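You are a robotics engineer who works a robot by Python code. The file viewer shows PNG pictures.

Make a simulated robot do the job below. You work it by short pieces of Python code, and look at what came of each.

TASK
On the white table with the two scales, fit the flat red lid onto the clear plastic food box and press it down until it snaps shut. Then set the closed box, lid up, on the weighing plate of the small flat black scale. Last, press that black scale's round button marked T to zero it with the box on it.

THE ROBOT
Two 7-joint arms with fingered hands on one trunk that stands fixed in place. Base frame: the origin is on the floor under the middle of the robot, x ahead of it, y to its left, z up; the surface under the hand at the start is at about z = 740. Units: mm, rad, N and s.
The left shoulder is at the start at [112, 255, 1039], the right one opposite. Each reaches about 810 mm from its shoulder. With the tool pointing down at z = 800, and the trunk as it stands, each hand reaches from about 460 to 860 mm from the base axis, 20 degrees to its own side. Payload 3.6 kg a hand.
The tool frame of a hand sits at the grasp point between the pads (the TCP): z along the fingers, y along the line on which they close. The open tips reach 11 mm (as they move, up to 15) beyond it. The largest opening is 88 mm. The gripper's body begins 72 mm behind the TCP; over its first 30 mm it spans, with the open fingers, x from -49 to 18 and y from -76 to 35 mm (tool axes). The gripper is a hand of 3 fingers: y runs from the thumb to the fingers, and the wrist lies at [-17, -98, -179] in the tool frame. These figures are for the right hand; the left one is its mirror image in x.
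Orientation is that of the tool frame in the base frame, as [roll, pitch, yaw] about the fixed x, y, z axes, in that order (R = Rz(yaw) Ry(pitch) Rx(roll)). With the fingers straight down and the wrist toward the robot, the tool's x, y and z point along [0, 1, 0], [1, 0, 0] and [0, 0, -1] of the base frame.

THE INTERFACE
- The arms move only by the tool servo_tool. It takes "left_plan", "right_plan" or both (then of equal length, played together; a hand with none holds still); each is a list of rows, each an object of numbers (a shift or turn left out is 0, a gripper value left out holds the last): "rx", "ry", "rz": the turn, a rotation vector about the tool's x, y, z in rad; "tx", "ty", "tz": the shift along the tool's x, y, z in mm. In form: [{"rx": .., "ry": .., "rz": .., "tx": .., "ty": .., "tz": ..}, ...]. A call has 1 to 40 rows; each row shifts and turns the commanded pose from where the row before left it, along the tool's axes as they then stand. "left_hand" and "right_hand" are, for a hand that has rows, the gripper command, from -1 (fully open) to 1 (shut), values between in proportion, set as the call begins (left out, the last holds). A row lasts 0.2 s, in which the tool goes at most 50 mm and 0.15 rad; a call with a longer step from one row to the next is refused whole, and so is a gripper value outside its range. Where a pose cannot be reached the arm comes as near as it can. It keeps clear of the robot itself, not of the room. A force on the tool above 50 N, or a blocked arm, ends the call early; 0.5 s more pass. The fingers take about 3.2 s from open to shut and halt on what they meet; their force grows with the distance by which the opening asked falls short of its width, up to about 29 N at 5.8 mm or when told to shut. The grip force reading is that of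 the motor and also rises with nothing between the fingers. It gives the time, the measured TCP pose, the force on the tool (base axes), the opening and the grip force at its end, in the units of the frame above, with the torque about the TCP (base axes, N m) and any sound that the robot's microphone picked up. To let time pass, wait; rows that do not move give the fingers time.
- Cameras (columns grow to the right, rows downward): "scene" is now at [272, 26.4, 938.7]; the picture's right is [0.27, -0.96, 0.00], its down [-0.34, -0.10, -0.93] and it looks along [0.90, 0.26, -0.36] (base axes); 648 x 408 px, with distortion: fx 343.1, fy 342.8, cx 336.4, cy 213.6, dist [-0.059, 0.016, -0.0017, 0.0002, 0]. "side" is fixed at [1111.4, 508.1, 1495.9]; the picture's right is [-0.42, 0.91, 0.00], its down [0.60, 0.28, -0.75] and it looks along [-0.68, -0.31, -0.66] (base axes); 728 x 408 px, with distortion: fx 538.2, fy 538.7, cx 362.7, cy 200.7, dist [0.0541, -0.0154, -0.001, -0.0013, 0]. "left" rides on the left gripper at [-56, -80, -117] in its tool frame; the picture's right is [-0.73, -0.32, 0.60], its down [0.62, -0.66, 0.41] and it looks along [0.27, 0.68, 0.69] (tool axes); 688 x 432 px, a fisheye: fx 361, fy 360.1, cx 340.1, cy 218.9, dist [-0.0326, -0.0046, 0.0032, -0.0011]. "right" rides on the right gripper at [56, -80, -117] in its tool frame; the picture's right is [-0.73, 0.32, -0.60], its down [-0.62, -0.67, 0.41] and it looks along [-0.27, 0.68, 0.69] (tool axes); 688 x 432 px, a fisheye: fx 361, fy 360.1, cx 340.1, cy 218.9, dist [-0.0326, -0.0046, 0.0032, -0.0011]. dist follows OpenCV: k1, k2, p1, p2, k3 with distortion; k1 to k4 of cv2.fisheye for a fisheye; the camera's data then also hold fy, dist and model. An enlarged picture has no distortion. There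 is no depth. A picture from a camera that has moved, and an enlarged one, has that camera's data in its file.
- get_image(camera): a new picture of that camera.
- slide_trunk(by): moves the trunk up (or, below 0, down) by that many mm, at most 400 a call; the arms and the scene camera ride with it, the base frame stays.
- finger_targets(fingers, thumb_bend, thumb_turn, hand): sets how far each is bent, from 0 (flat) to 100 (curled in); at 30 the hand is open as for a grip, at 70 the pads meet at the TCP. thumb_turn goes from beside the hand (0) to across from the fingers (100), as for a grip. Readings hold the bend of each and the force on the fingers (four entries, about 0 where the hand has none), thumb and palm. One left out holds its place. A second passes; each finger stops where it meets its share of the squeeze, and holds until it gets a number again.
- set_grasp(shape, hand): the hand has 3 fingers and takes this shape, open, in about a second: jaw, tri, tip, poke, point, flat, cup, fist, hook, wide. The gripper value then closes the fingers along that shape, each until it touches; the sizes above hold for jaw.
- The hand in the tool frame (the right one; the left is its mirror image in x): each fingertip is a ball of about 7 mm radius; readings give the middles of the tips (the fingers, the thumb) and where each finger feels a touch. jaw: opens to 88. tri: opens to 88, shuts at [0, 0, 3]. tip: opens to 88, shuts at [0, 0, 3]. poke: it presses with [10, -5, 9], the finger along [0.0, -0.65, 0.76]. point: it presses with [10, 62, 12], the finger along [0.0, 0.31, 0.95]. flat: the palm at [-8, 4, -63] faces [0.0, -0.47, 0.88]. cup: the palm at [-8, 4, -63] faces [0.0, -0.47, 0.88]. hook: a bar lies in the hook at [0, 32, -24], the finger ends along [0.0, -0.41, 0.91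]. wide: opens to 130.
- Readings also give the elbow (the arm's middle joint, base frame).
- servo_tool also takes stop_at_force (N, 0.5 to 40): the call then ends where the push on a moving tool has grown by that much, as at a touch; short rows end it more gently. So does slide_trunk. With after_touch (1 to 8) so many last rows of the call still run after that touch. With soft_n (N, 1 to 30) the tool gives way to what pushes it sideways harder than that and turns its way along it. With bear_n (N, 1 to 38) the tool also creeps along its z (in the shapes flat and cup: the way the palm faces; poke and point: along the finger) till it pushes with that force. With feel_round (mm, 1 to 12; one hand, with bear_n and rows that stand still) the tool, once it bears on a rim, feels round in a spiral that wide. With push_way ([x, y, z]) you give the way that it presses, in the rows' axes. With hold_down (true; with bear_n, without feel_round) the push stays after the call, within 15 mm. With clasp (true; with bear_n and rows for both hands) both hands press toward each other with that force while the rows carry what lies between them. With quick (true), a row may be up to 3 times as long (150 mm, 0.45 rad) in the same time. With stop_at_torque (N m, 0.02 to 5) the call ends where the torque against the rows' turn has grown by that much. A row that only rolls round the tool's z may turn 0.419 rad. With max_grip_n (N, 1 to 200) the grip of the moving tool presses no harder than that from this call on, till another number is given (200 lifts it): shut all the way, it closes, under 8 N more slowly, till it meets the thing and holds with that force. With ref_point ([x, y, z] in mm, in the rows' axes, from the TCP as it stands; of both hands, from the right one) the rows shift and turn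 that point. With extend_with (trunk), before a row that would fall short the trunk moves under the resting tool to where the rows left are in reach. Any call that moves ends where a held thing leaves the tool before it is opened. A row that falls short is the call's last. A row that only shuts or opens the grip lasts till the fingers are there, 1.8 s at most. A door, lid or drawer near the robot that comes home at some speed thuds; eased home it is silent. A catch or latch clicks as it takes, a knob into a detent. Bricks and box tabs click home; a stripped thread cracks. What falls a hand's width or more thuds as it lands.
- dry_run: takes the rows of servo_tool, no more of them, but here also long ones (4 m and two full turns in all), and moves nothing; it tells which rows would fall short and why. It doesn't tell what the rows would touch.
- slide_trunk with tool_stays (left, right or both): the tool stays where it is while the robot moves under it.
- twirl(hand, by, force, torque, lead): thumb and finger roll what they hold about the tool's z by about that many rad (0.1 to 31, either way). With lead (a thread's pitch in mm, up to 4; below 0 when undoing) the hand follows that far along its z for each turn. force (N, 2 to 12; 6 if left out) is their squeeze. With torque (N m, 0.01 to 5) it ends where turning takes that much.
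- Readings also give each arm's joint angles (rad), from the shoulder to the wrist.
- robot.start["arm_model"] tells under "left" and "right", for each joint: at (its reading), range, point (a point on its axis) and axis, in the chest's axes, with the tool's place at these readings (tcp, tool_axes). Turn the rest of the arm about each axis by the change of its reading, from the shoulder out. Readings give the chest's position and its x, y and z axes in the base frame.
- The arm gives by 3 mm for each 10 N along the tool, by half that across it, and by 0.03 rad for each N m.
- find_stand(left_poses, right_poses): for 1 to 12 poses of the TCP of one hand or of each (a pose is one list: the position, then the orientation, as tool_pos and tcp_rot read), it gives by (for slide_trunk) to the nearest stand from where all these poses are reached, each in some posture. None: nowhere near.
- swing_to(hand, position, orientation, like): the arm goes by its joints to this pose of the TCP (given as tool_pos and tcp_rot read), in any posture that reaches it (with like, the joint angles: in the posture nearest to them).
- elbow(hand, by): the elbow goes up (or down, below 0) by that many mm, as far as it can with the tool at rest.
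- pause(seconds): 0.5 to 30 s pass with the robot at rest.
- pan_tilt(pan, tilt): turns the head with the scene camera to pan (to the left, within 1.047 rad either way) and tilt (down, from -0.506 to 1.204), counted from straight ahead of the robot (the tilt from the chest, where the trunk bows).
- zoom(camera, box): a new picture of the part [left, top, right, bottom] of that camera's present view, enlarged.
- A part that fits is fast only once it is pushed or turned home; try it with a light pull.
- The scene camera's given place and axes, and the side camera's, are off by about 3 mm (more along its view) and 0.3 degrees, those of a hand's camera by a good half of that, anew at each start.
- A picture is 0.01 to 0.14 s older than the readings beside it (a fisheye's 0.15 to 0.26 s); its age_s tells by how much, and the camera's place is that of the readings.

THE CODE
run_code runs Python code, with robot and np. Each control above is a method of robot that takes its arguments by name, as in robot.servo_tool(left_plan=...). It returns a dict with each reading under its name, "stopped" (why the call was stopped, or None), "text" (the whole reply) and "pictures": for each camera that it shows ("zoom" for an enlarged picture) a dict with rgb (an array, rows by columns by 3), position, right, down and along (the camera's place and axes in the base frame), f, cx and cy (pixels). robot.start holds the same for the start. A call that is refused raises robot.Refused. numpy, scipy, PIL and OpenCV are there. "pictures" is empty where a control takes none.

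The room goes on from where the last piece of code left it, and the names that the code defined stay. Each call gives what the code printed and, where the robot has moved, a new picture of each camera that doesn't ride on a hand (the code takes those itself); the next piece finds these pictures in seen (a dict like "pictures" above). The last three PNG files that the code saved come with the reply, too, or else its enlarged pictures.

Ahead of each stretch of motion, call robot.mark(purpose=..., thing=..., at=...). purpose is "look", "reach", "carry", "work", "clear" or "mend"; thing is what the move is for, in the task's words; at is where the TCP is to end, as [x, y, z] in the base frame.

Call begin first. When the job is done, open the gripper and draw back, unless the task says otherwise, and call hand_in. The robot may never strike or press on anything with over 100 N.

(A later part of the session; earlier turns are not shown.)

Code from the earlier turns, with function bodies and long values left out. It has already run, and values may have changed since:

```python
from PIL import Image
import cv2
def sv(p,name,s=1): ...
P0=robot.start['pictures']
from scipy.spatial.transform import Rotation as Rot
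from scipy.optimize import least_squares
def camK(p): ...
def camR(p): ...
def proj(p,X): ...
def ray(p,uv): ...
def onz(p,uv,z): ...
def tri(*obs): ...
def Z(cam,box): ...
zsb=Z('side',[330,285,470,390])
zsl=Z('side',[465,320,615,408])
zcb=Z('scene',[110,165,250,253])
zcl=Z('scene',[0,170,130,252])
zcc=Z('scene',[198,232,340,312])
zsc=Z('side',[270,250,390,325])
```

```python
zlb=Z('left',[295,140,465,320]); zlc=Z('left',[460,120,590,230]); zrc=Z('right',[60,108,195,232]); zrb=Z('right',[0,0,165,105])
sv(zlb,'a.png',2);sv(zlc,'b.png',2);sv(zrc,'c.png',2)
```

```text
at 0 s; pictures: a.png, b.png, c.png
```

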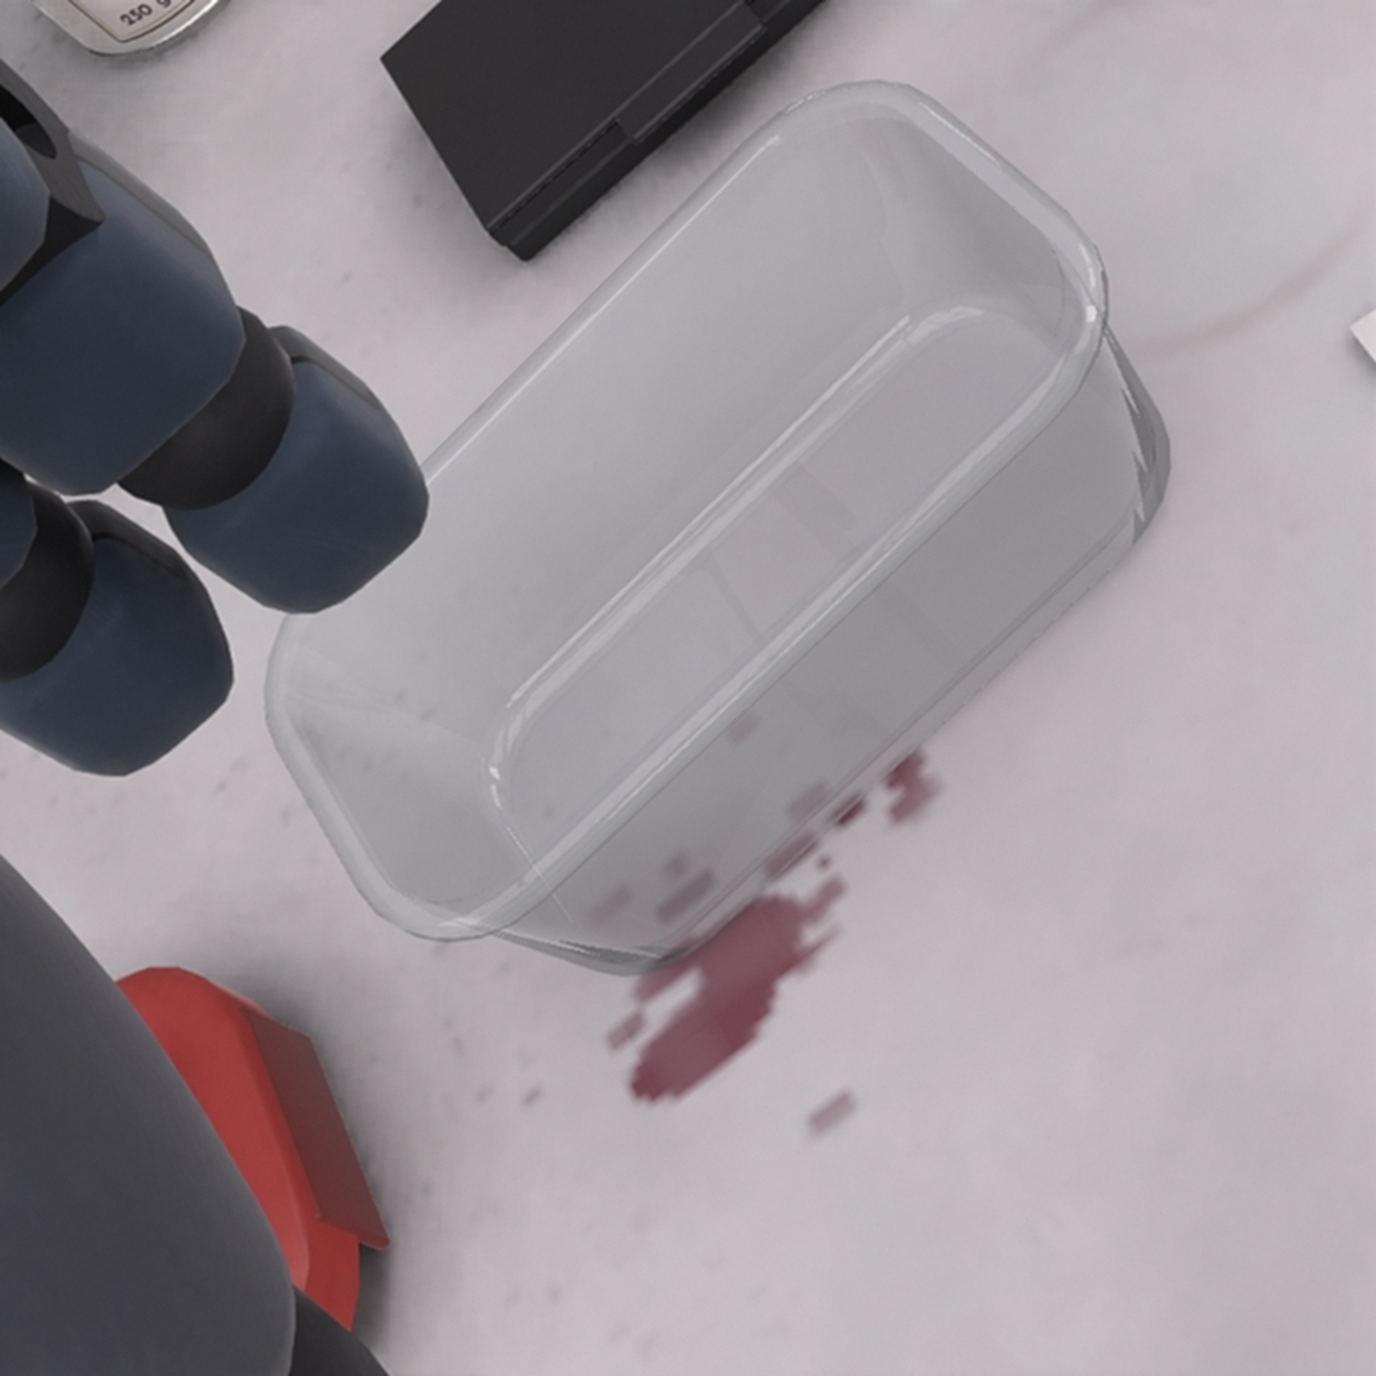

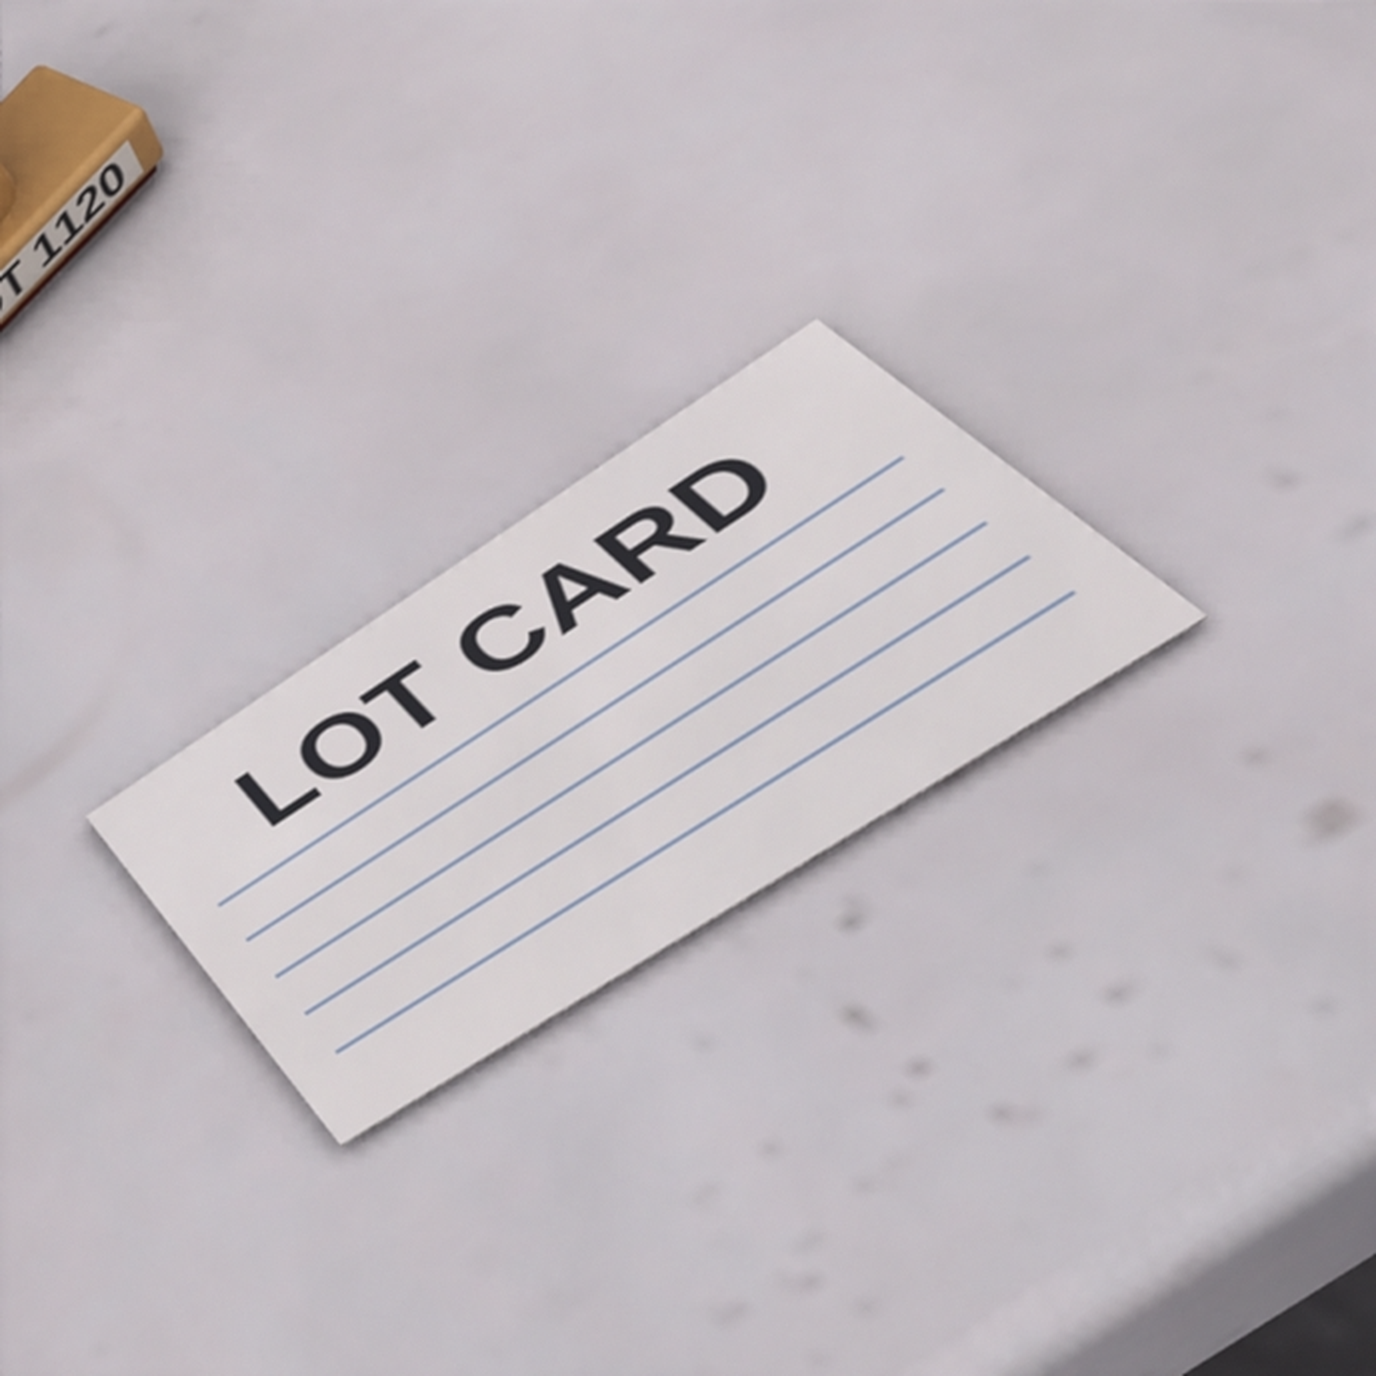

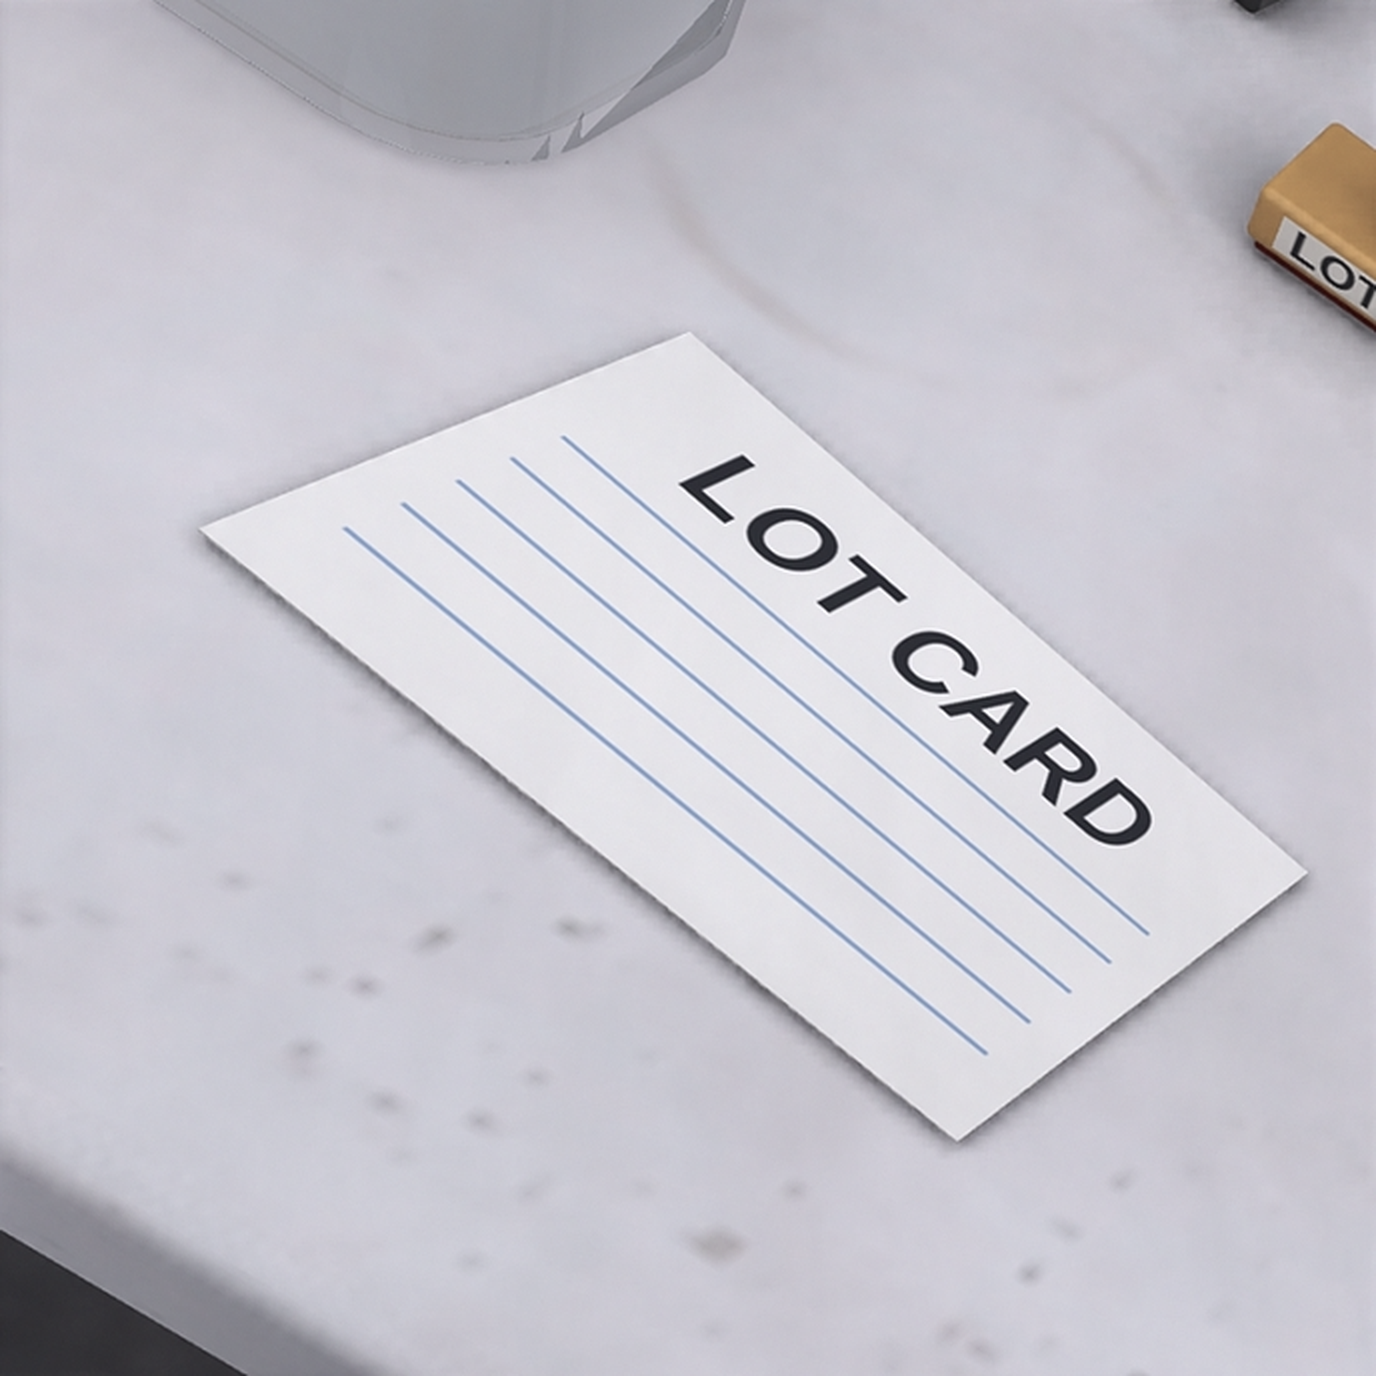

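```python
zcs=Z('scene',[415,215,648,365]); zss=Z('side',[105,198,275,318]); zls=Z('left',[530,0,688,120]); zrs=Z('right',[210,170,390,360])
sv(zcs,'a.png',2);sv(zss,'b.png',2);sv(zls,'c.png',2)
```

```text
at 0 s; pictures: a.png, b.png, c.png
```

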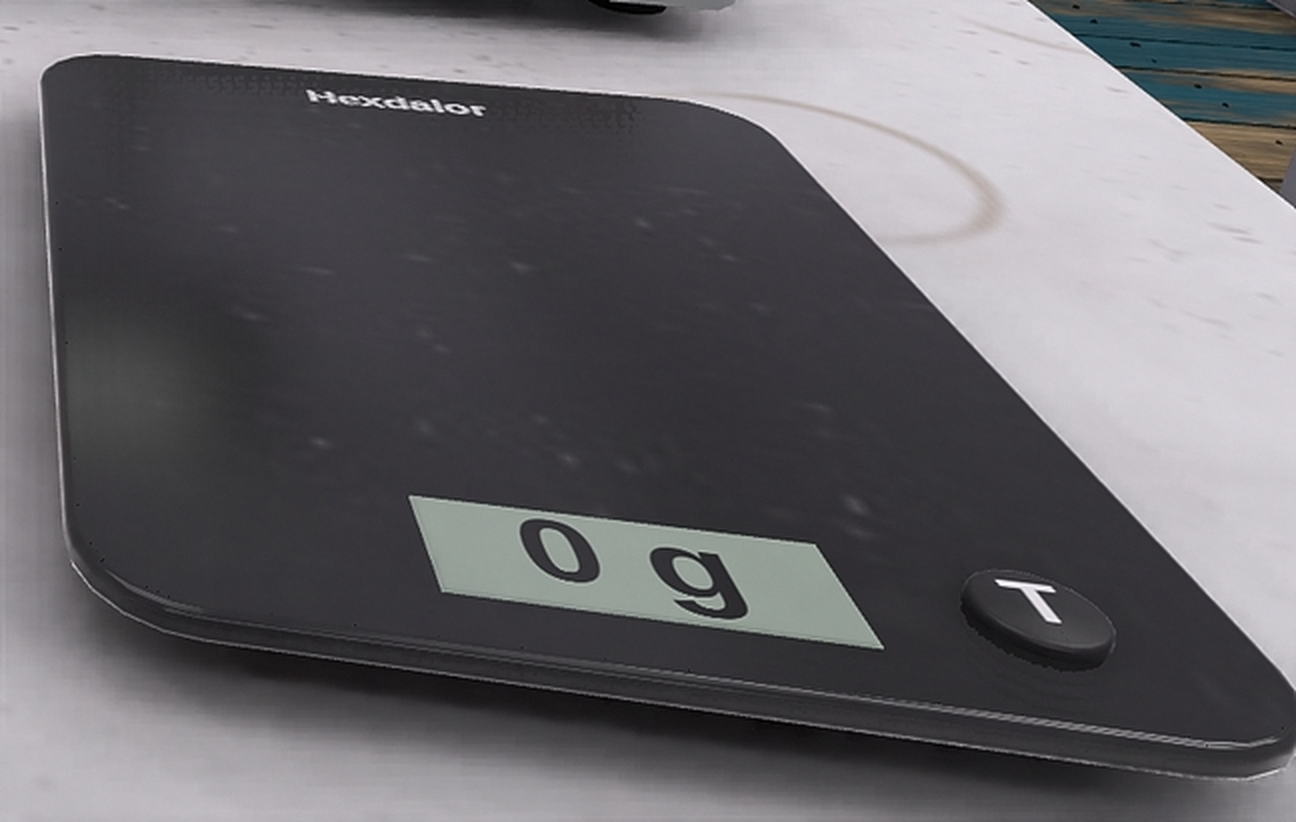

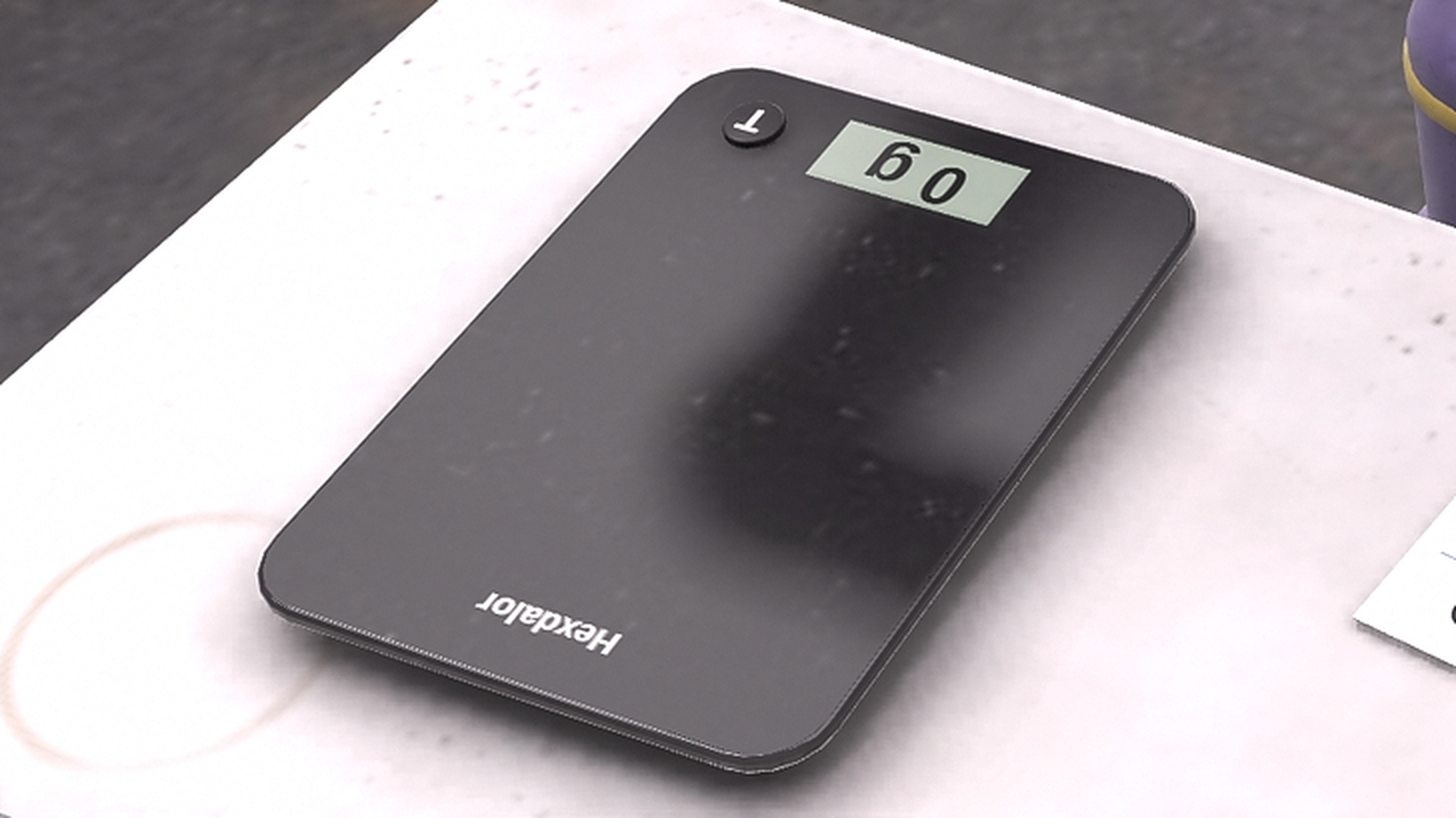

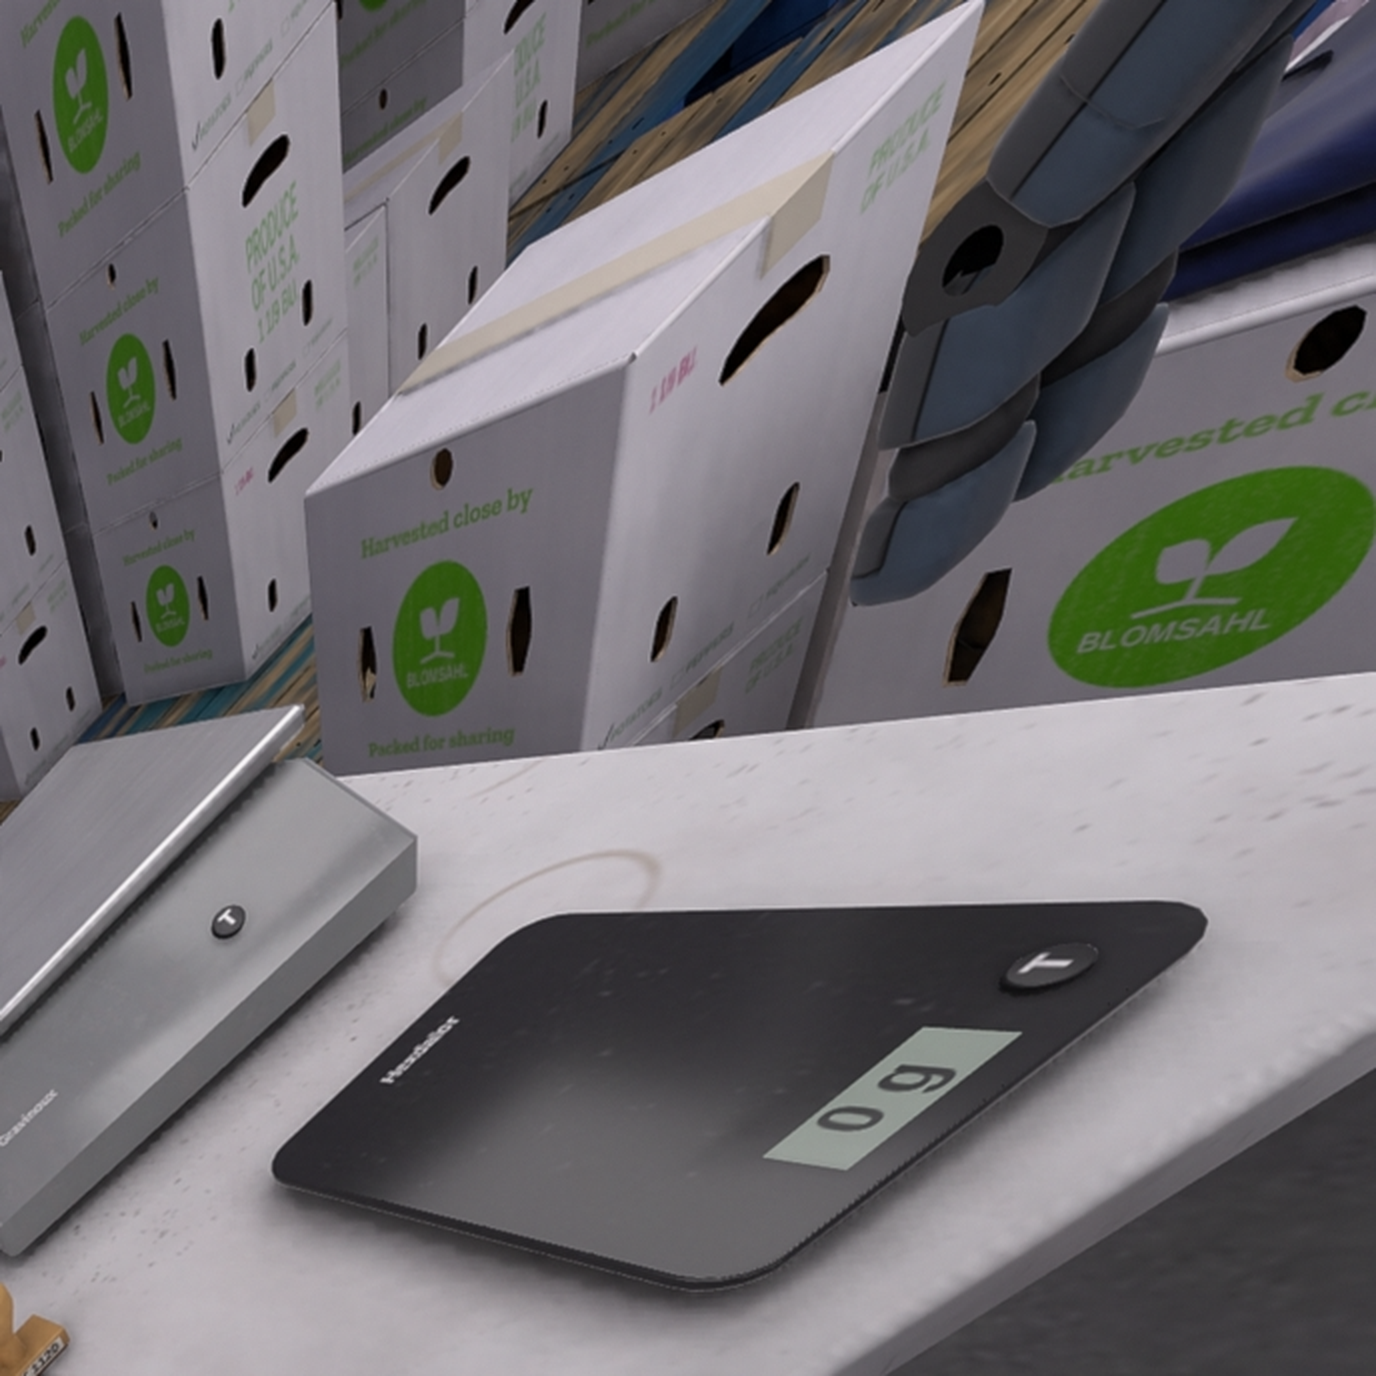

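```python
zcT=Z('scene',[570,300,648,360])
sv(zrs,'a.png',2);sv(zrb,'b.png',2);sv(zcT,'c.png',2)
```

```text
at 0 s; pictures: a.png, b.png, c.png
```

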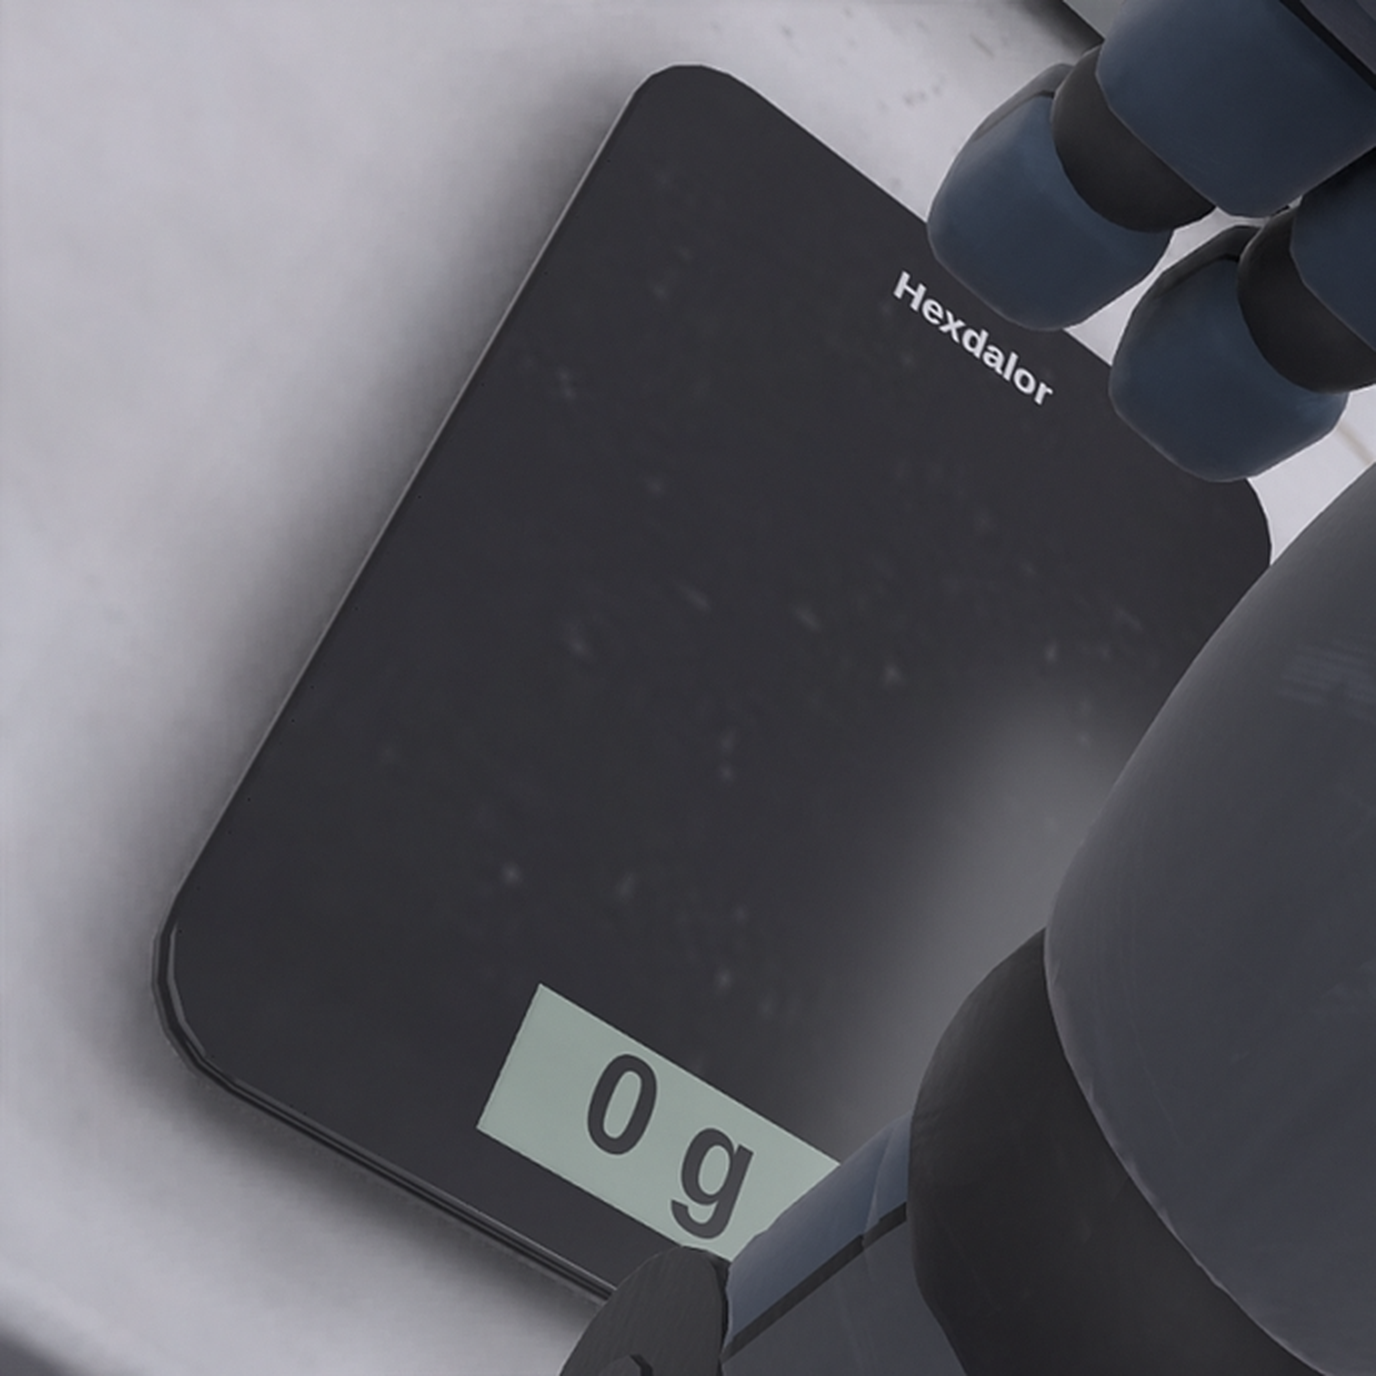

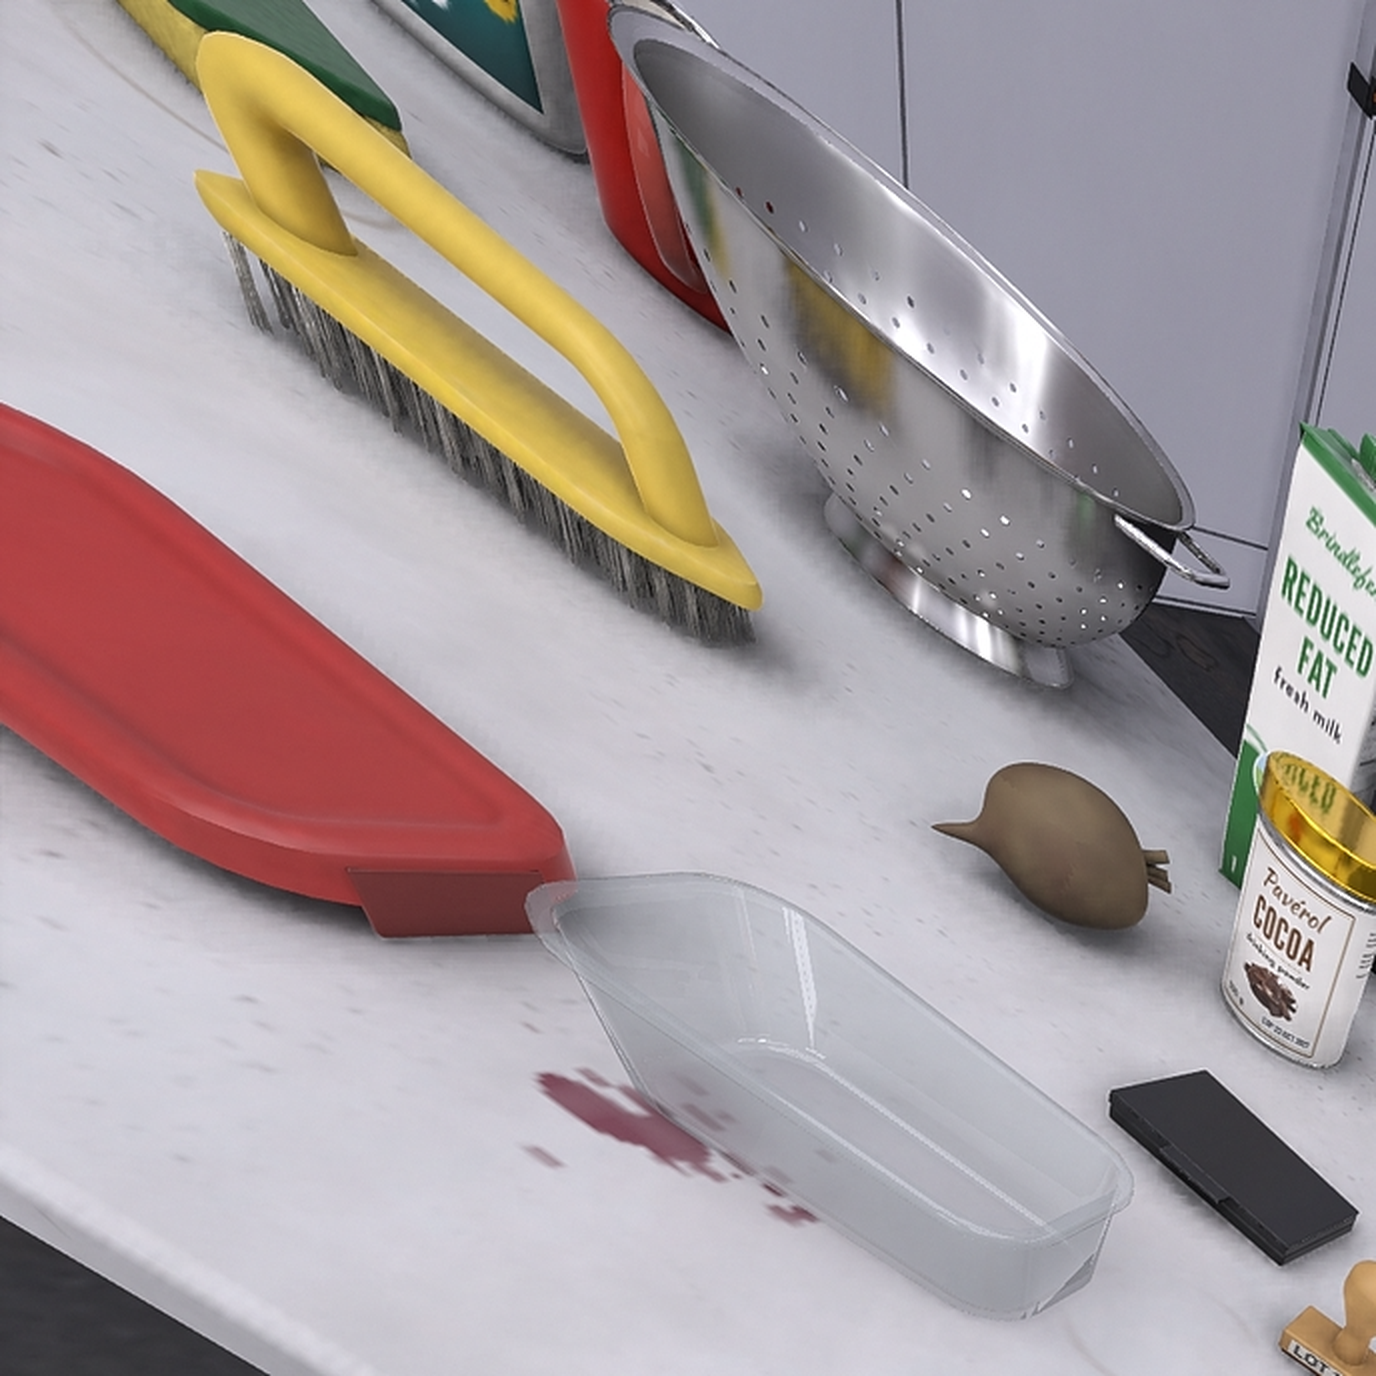

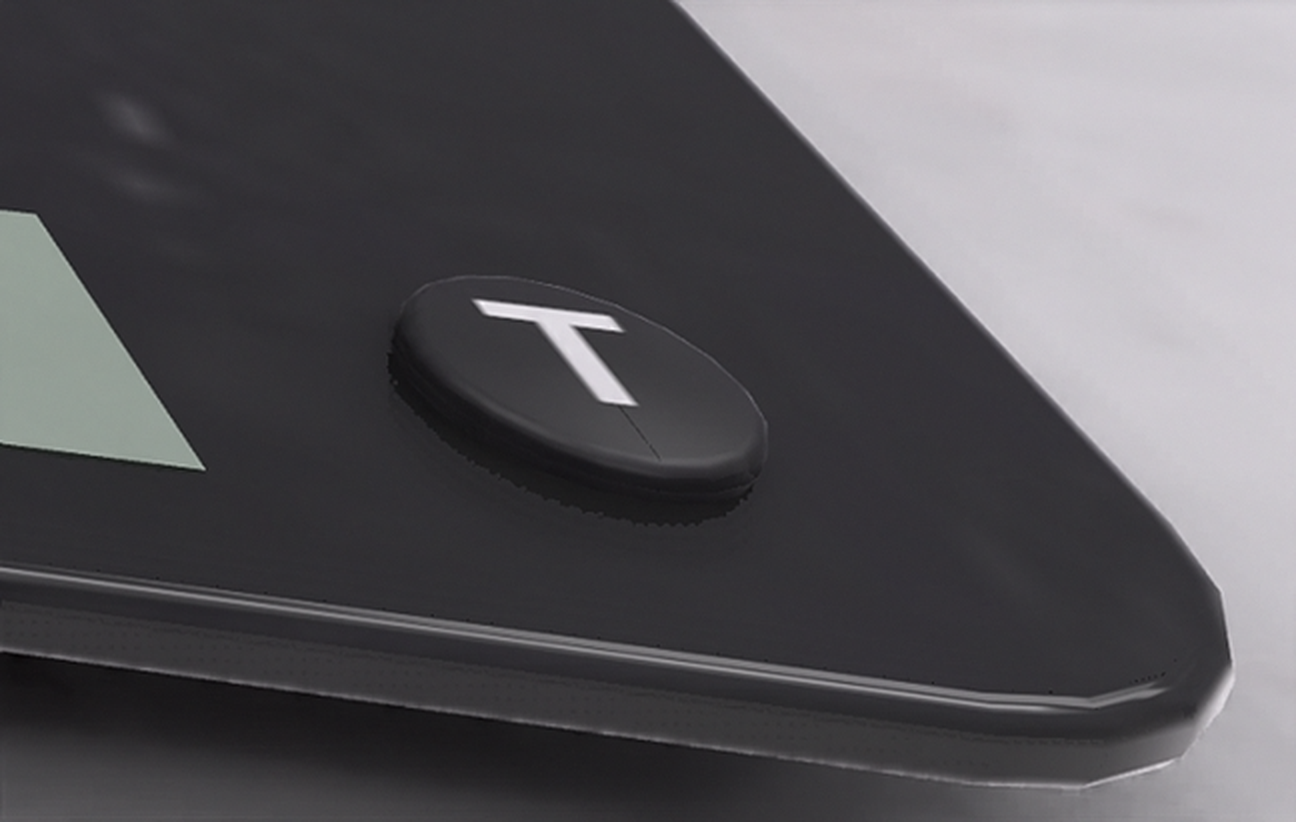

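```python
for z in (zsb,zsl,zsc,zss,P0['side']): z['cam']='side'
for z in (zcb,zcl,zcc,zcs,zcT,P0['scene']): z['cam']='scene'
for z in (zlb,zlc,zls,P0['left']): z['cam']='left'
for z in (zrb,zrc,zrs,P0['right']): z['cam']='right'
def h(u): return (np.array(u,float)+0.5)/2-0.5
OBS={
'A':[(zcc,(427,169)),(zsc,(884,735)),(zlc,(87,817)),(zrc,(690,332))],
'B':[(zcc,(1256,326)),(zsc,(215,419)),(zlc,(817,319)),(zrc,(1308,873))],
'C':[(zcc,(1003,653)),(zsc,(475,115)),(zlc,(1206,616)),(zrc,(958,1140))],
'D':[(zcc,(56,431)),(zsc,(1122,403)),(zlc,(341,1144)),(zrc,(199,529))],
'stain':[(zsb,(1031,280)),(zcb,(67,806)),(zlb,(831,1113)),(zrb,(545,1157))],
'tabNB':[(zcl,(893,627)),(zlb,(389,1245)),(zrb,(382,937))],
'tabFB':[(zcl,(1172,508)),(zlb,(308,1038)),(zsl,(147,579))],
'tabNT':[(zcl,(860,497)),(zlb,(322,1217)),(zrb,(353,870)),(zsl,(242,272))],
'tabFT':[(zcl,(1144,390)),(zrb,(541,873)),(zsl,(165,512))],
'dTL':[(zcs,(409,496)),(zss,(991,225)),(zls,(763,1157)),(zrs,(541,984))],
'dTR':[(zcs,(816,544)),(zss,(806,173)),(zls,(927,1027))],
'dBR':[(zcs,(884,649)),(zss,(851,121)),(zls,(1023,1032))],
'dBL':[(zcs,(442,591)),(zss,(1031,170)),(zls,(848,1170)),(zrs,(477,1128))],
'Tfoot':[(zcT,(620,404)),(zss,(760,110)),(zls,(1068,962))],
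'H':[(zcs,(316,97)),(zss,(608,640)),(zrs,(908,289)),(zls,(392,1075))],
'beet':[(zcb,(650,134)),(zrb,(932,827))],
'spot':[(zcc,(376,659)),(zsc,(866,176)),(zlc,(856,1017)),(zrc,(436,937))],
}
cams=['scene','side','left','right']
def corr(p,c):
    q=dict(p);R=camR(p)
    U,_,Vt=np.linalg.svd(R);R=U@Vt
    q['position']=p['position']+c[:3]@R
    R2=Rot.from_rotvec(c[3:]).as_matrix()@R
    q['right'],q['down'],q['along']=R2
    return q
def BA(OBS):
    names=list(OBS)
    X0=np.array([tri(*[(p,h(u)) for p,u in OBS[n]])[0] for n in names])
    sig={'scene':[2,2,3]+[.0035]*3,'side':[2,2,3]+[.0035]*3,'left':[1.1,1.1,1.7]+[.002]*3,'right':[1.1,1.1,1.7]+[.002]*3}
    def res(x):
        C={c:x[6*i:6*i+6] for i,c in enumerate(cams)};X=x[24:].reshape(-1,3);r=[]
        for c in cams:r+=list(C[c]/np.array(sig[c]))
        for n,Xi in zip(names,X):
            for p,u in OBS[n]:
                r+=list((proj(corr(p,C[p['cam']]),Xi)[0]-h(u))/0.8)
        return np.array(r)
    s=least_squares(res,np.r_[np.zeros(24),X0.ravel()],x_scale=np.r_[([1]*3+[.002]*3)*4,np.ones(X0.size)])
    C={c:s.x[6*i:6*i+6] for i,c in enumerate(cams)}
    X=dict(zip(names,s.x[24:].reshape(-1,3)))
    for c in cams: print(c,C[c][:3],np.degrees(C[c][3:]))
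    for n,x0 in zip(names,X0): print(n,X[n],x0)
    print('rms',np.sqrt(np.mean(s.fun[24:]**2)),np.abs(s.fun[24:]).max())
    return C,X
CC,XX=BA(OBS)
def K(p): return corr(p,CC[p['cam']])
```

```text
scene [-2.42 -1.52  1.49] [ 0.1  -0.03  0.13]
side [ 1.09 -0.51 -0.6 ] [-0.02 -0.15 -0.08]
left [0.42 0.72 1.81] [ 0.13 -0.02 -0.06]
right [1.42 0.58 0.24] [-0.07 -0.08 -0.04]
A [622.48 252.56 742.81] [623.2 251.5 742.4]
B [611.65 126.06 742.77] [612.7 124.7 741.8]
C [535.95 132.7  742.61] [536.7 131.3 741.7]
D [546.9  259.2  742.57] [547.5 258.  742.1]
stain [561.79 399.83 741.36] [562.  398.7 741.5]
tabNB [594.23 487.97 740.74] [593.8 487.2 741.4]
tabFB [643.55 487.9  740.97] [644.6 486.5 741.4]
tabNT [594.59 487.59 761.79] [594.7 486.4 762.2]
tabFT [643.63 487.85 761.72] [643.2 486.4 761.7]
dTL [543.19 -32.71 758.97] [544.2 -34.9 757.3]
dTR [547.29 -92.68 759.14] [548.9 -96.9 757.2]
dBR [523.84 -94.39 758.79] [525.4 -98.7 756.8]
dBL [519.44 -34.46 758.98] [520.4 -36.9 757.1]
Tfoot [ 533.63 -118.83  761.4 ] [ 535.3 -123.2  759.7]
H [707.37 -32.9  759.5 ] [709.2 -35.  758.4]
beet [834.82 524.25 757.67] [828.9 519.  760.4]
spot [518.82 198.81 740.55] [519.4 197.5 739.9]
rms 0.46966635624857456 1.8150405995632468
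at 0 s; pictures: none, as the robot has not moved
```

```python
from scipy.spatial import ConvexHull
def rr(cx,cy,th,a,b,r,z,n=8):
    pts=[]
    for k,(sx,sy) in enumerate([(1,1),(-1,1),(-1,-1),(1,-1)]):
        for t in np.linspace(k*np.pi/2,(k+1)*np.pi/2,n):
            pts.append([sx*(a-r)+r*np.cos(t),sy*(b-r)+r*np.sin(t)])
    pts=np.array(pts);c,s=np.cos(th),np.sin(th)
    pts=pts@np.array([[c,s],[-s,c]])+[cx,cy]
    return np.c_[pts,np.full(len(pts),z)]
def hulld(p,X,uv):
    H=ConvexHull(proj(p,X));return (np.array(uv)@H.equations[:,:2].T+H.equations[:,2]).max(1)
lidobs=[(zsl,[(480,217),(800,332),(1130,453),(1200,490),(1260,552),(1298,630),(1283,810),(270,735),(460,815),(215,690),(175,635),(162,590),(262,245),(325,205),(400,198)]),
(zcl,[(50,533),(300,571),(550,608),(620,613),(700,606),(800,587),(860,573),(1190,432),(1196,412),(1176,330),(1100,298),(900,276),(680,251),(590,245),(480,254),(380,274),(200,321),(60,360)]),
(zrb,[(10,732),(150,828),(240,878),(330,901),(130,470),(300,610),(500,773),(560,826),(50,425)]),
(zlb,[(160,967),(200,977),(355,1300)])]
def lidm(x):
    cx,cy,th,a,b,r,z0,z1,z2=x
    return np.r_[rr(cx,cy,th,a,b,r,z0),rr(cx,cy,th,a,b,r,z1),rr(cx,cy,th,a-2,b-2,r-2,z2)]
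f=lambda x:np.concatenate([hulld(K(p),lidm(x),h(u)) for p,u in lidobs]+[[ (x[8]-x[7]-2)*.5]])
s=least_squares(f,[619,570,0,50,85,20,748,764,766]);LID=s.x;print(LID,np.degrees(LID[2]),s.fun)
rimobs=[(zsb,[(540,102),(800,172),(1050,238),(1120,277),(1155,345),(1135,455),(1105,575),(1060,622),(990,638),(490,95),(430,105),(385,135),(335,232),(295,335),(302,400)]),
(zcb,[(480,156),(700,167),(1000,181),(1150,191),(1205,207),(1226,232),(1224,262),(380,164),(300,183),(200,219),(80,268),(42,305),(48,332)]),
(zlb,[(440,447),(600,287),(750,135),(810,95),(870,80),(915,92),(1000,158),(1075,222),(1105,275),(266,700),(275,750),(325,835),(375,908),(440,940),(280,630)]),
(zrb,[(526,897),(545,882),(690,872),(790,897),(950,1020),(1100,1140),(1132,1185)])]
def rimm(x):
    cx,cy,th,a,b,r,z0,z1=x[:8]
    return np.r_[rr(cx,cy,th,a,b,r,z0),rr(cx,cy,th,a,b,r,z1-1),rr(cx,cy,th,a-1,b-1,r-1,z1)]
botobs=[(zsb,[(400,580),(650,657),(900,730),(960,737),(1020,705),(358,540)]),(zcb,[(400,688),(650,708),(880,726),(980,721),(1060,694),(1130,640),(1185,588),(222,652)]),(zlb,[(1168,480),(1140,545),(1000,670),(630,975)]),(zrc,[(200,33),(350,128),(480,165),(560,155),(715,65)])]
def botm(x): return rr(x[0],x[1],x[2],x[8],x[9],x[10],741)
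f=lambda x:np.concatenate([hulld(K(p),rimm(x),h(u)) for p,u in rimobs]+[hulld(K(p),botm(x),h(u)) for p,u in botobs])
s=least_squares(f,[650,350,0,47,82,20,795,800,40,75,15]);BOX=s.x;print(BOX,np.degrees(BOX[2]),s.fun)
def ov(p,Xs,name,s=2,raw=False):
    im=cv2.resize(p['rgb'],None,fx=s,fy=s,interpolation=cv2.INTER_CUBIC)
    for X in Xs:
        u=(proj(p if raw else K(p),X)+.5)*s-.5
        cv2.polylines(im,[np.round(u*16).astype(np.int32)],True,(0,255,0),1,cv2.LINE_AA,4)
    sv(im,name)
ov(zsb,[rimm(BOX)[:32],rimm(BOX)[64:],botm(BOX)],'a.png');ov(zcb,[rimm(BOX)[:32],rimm(BOX)[64:],botm(BOX)],'b.png');ov(zcl,[lidm(LID)[:32],lidm(LID)[32:64],lidm(LID)[64:]],'c.png')
print(onz(K(zss),h([(690,88),(270,545),(300,618),(720,758),(835,722),(1185,228),(1170,183),(780,72)]),759))
```

```text
[618.79 572.71   0.    49.39  85.07  30.86 750.48 764.61 766.93] 0.0085587017035926 [ 0.12  0.08 -0.79 -0.   -0.43  0.57  0.09  0.25  0.75 -0.39  0.14 -0.89  0.46  0.66  0.12  0.15 -0.01 -0.66  0.13 -0.41 -0.67  0.31  1.02 -0.23
  0.24  0.94  0.66  0.75  0.43  0.18 -0.69 -0.1   0.06  0.72 -0.91  1.65  0.31 -0.7  -2.18 -1.78 -0.22 -0.89  0.41 -0.68 -0.66  0.16]
[644.   358.74   0.11  45.2   81.03  26.09 795.84 800.99  34.83  70.59  19.56] 6.184697224258943 [ 1.02  0.36  0.37  0.65  0.45 -0.07  0.88  0.78 -0.07  0.41  0.67  0.52  0.84  0.49 -0.39  0.28 -0.09  0.72  0.12 -0.29  0.38  0.02  0.6  -0.35
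  0.22 -0.54 -0.1   0.29 -0.49 -0.96 -0.42 -0.26  0.32 -0.99 -0.58  0.14  0.1  -1.39  0.52  0.31 -1.31 -1.17 -0.96  0.14  0.52 -0.42  1.73 -0.16
 -1.93 -1.01  0.05  0.31  0.05 -0.37  0.26  2.15 -0.25 -0.57 -1.07 -2.01 -2.61 -1.12  0.5  -0.08  0.14  1.42 -1.    0.29  0.93  0.07 -1.9  -0.14
  1.89]
[[ 532.19 -145.95  759.  ]
 [ 718.74 -133.55  759.  ]
 [ 734.19 -109.36  759.  ]
 [ 725.22   15.57  759.  ]
 [ 704.48   34.58  759.  ]
 [ 521.12   18.77  759.  ]
 [ 507.39    4.88  759.  ]
 [ 515.45 -126.16  759.  ]]
at 0 s; pictures: a.png, b.png, c.png
```

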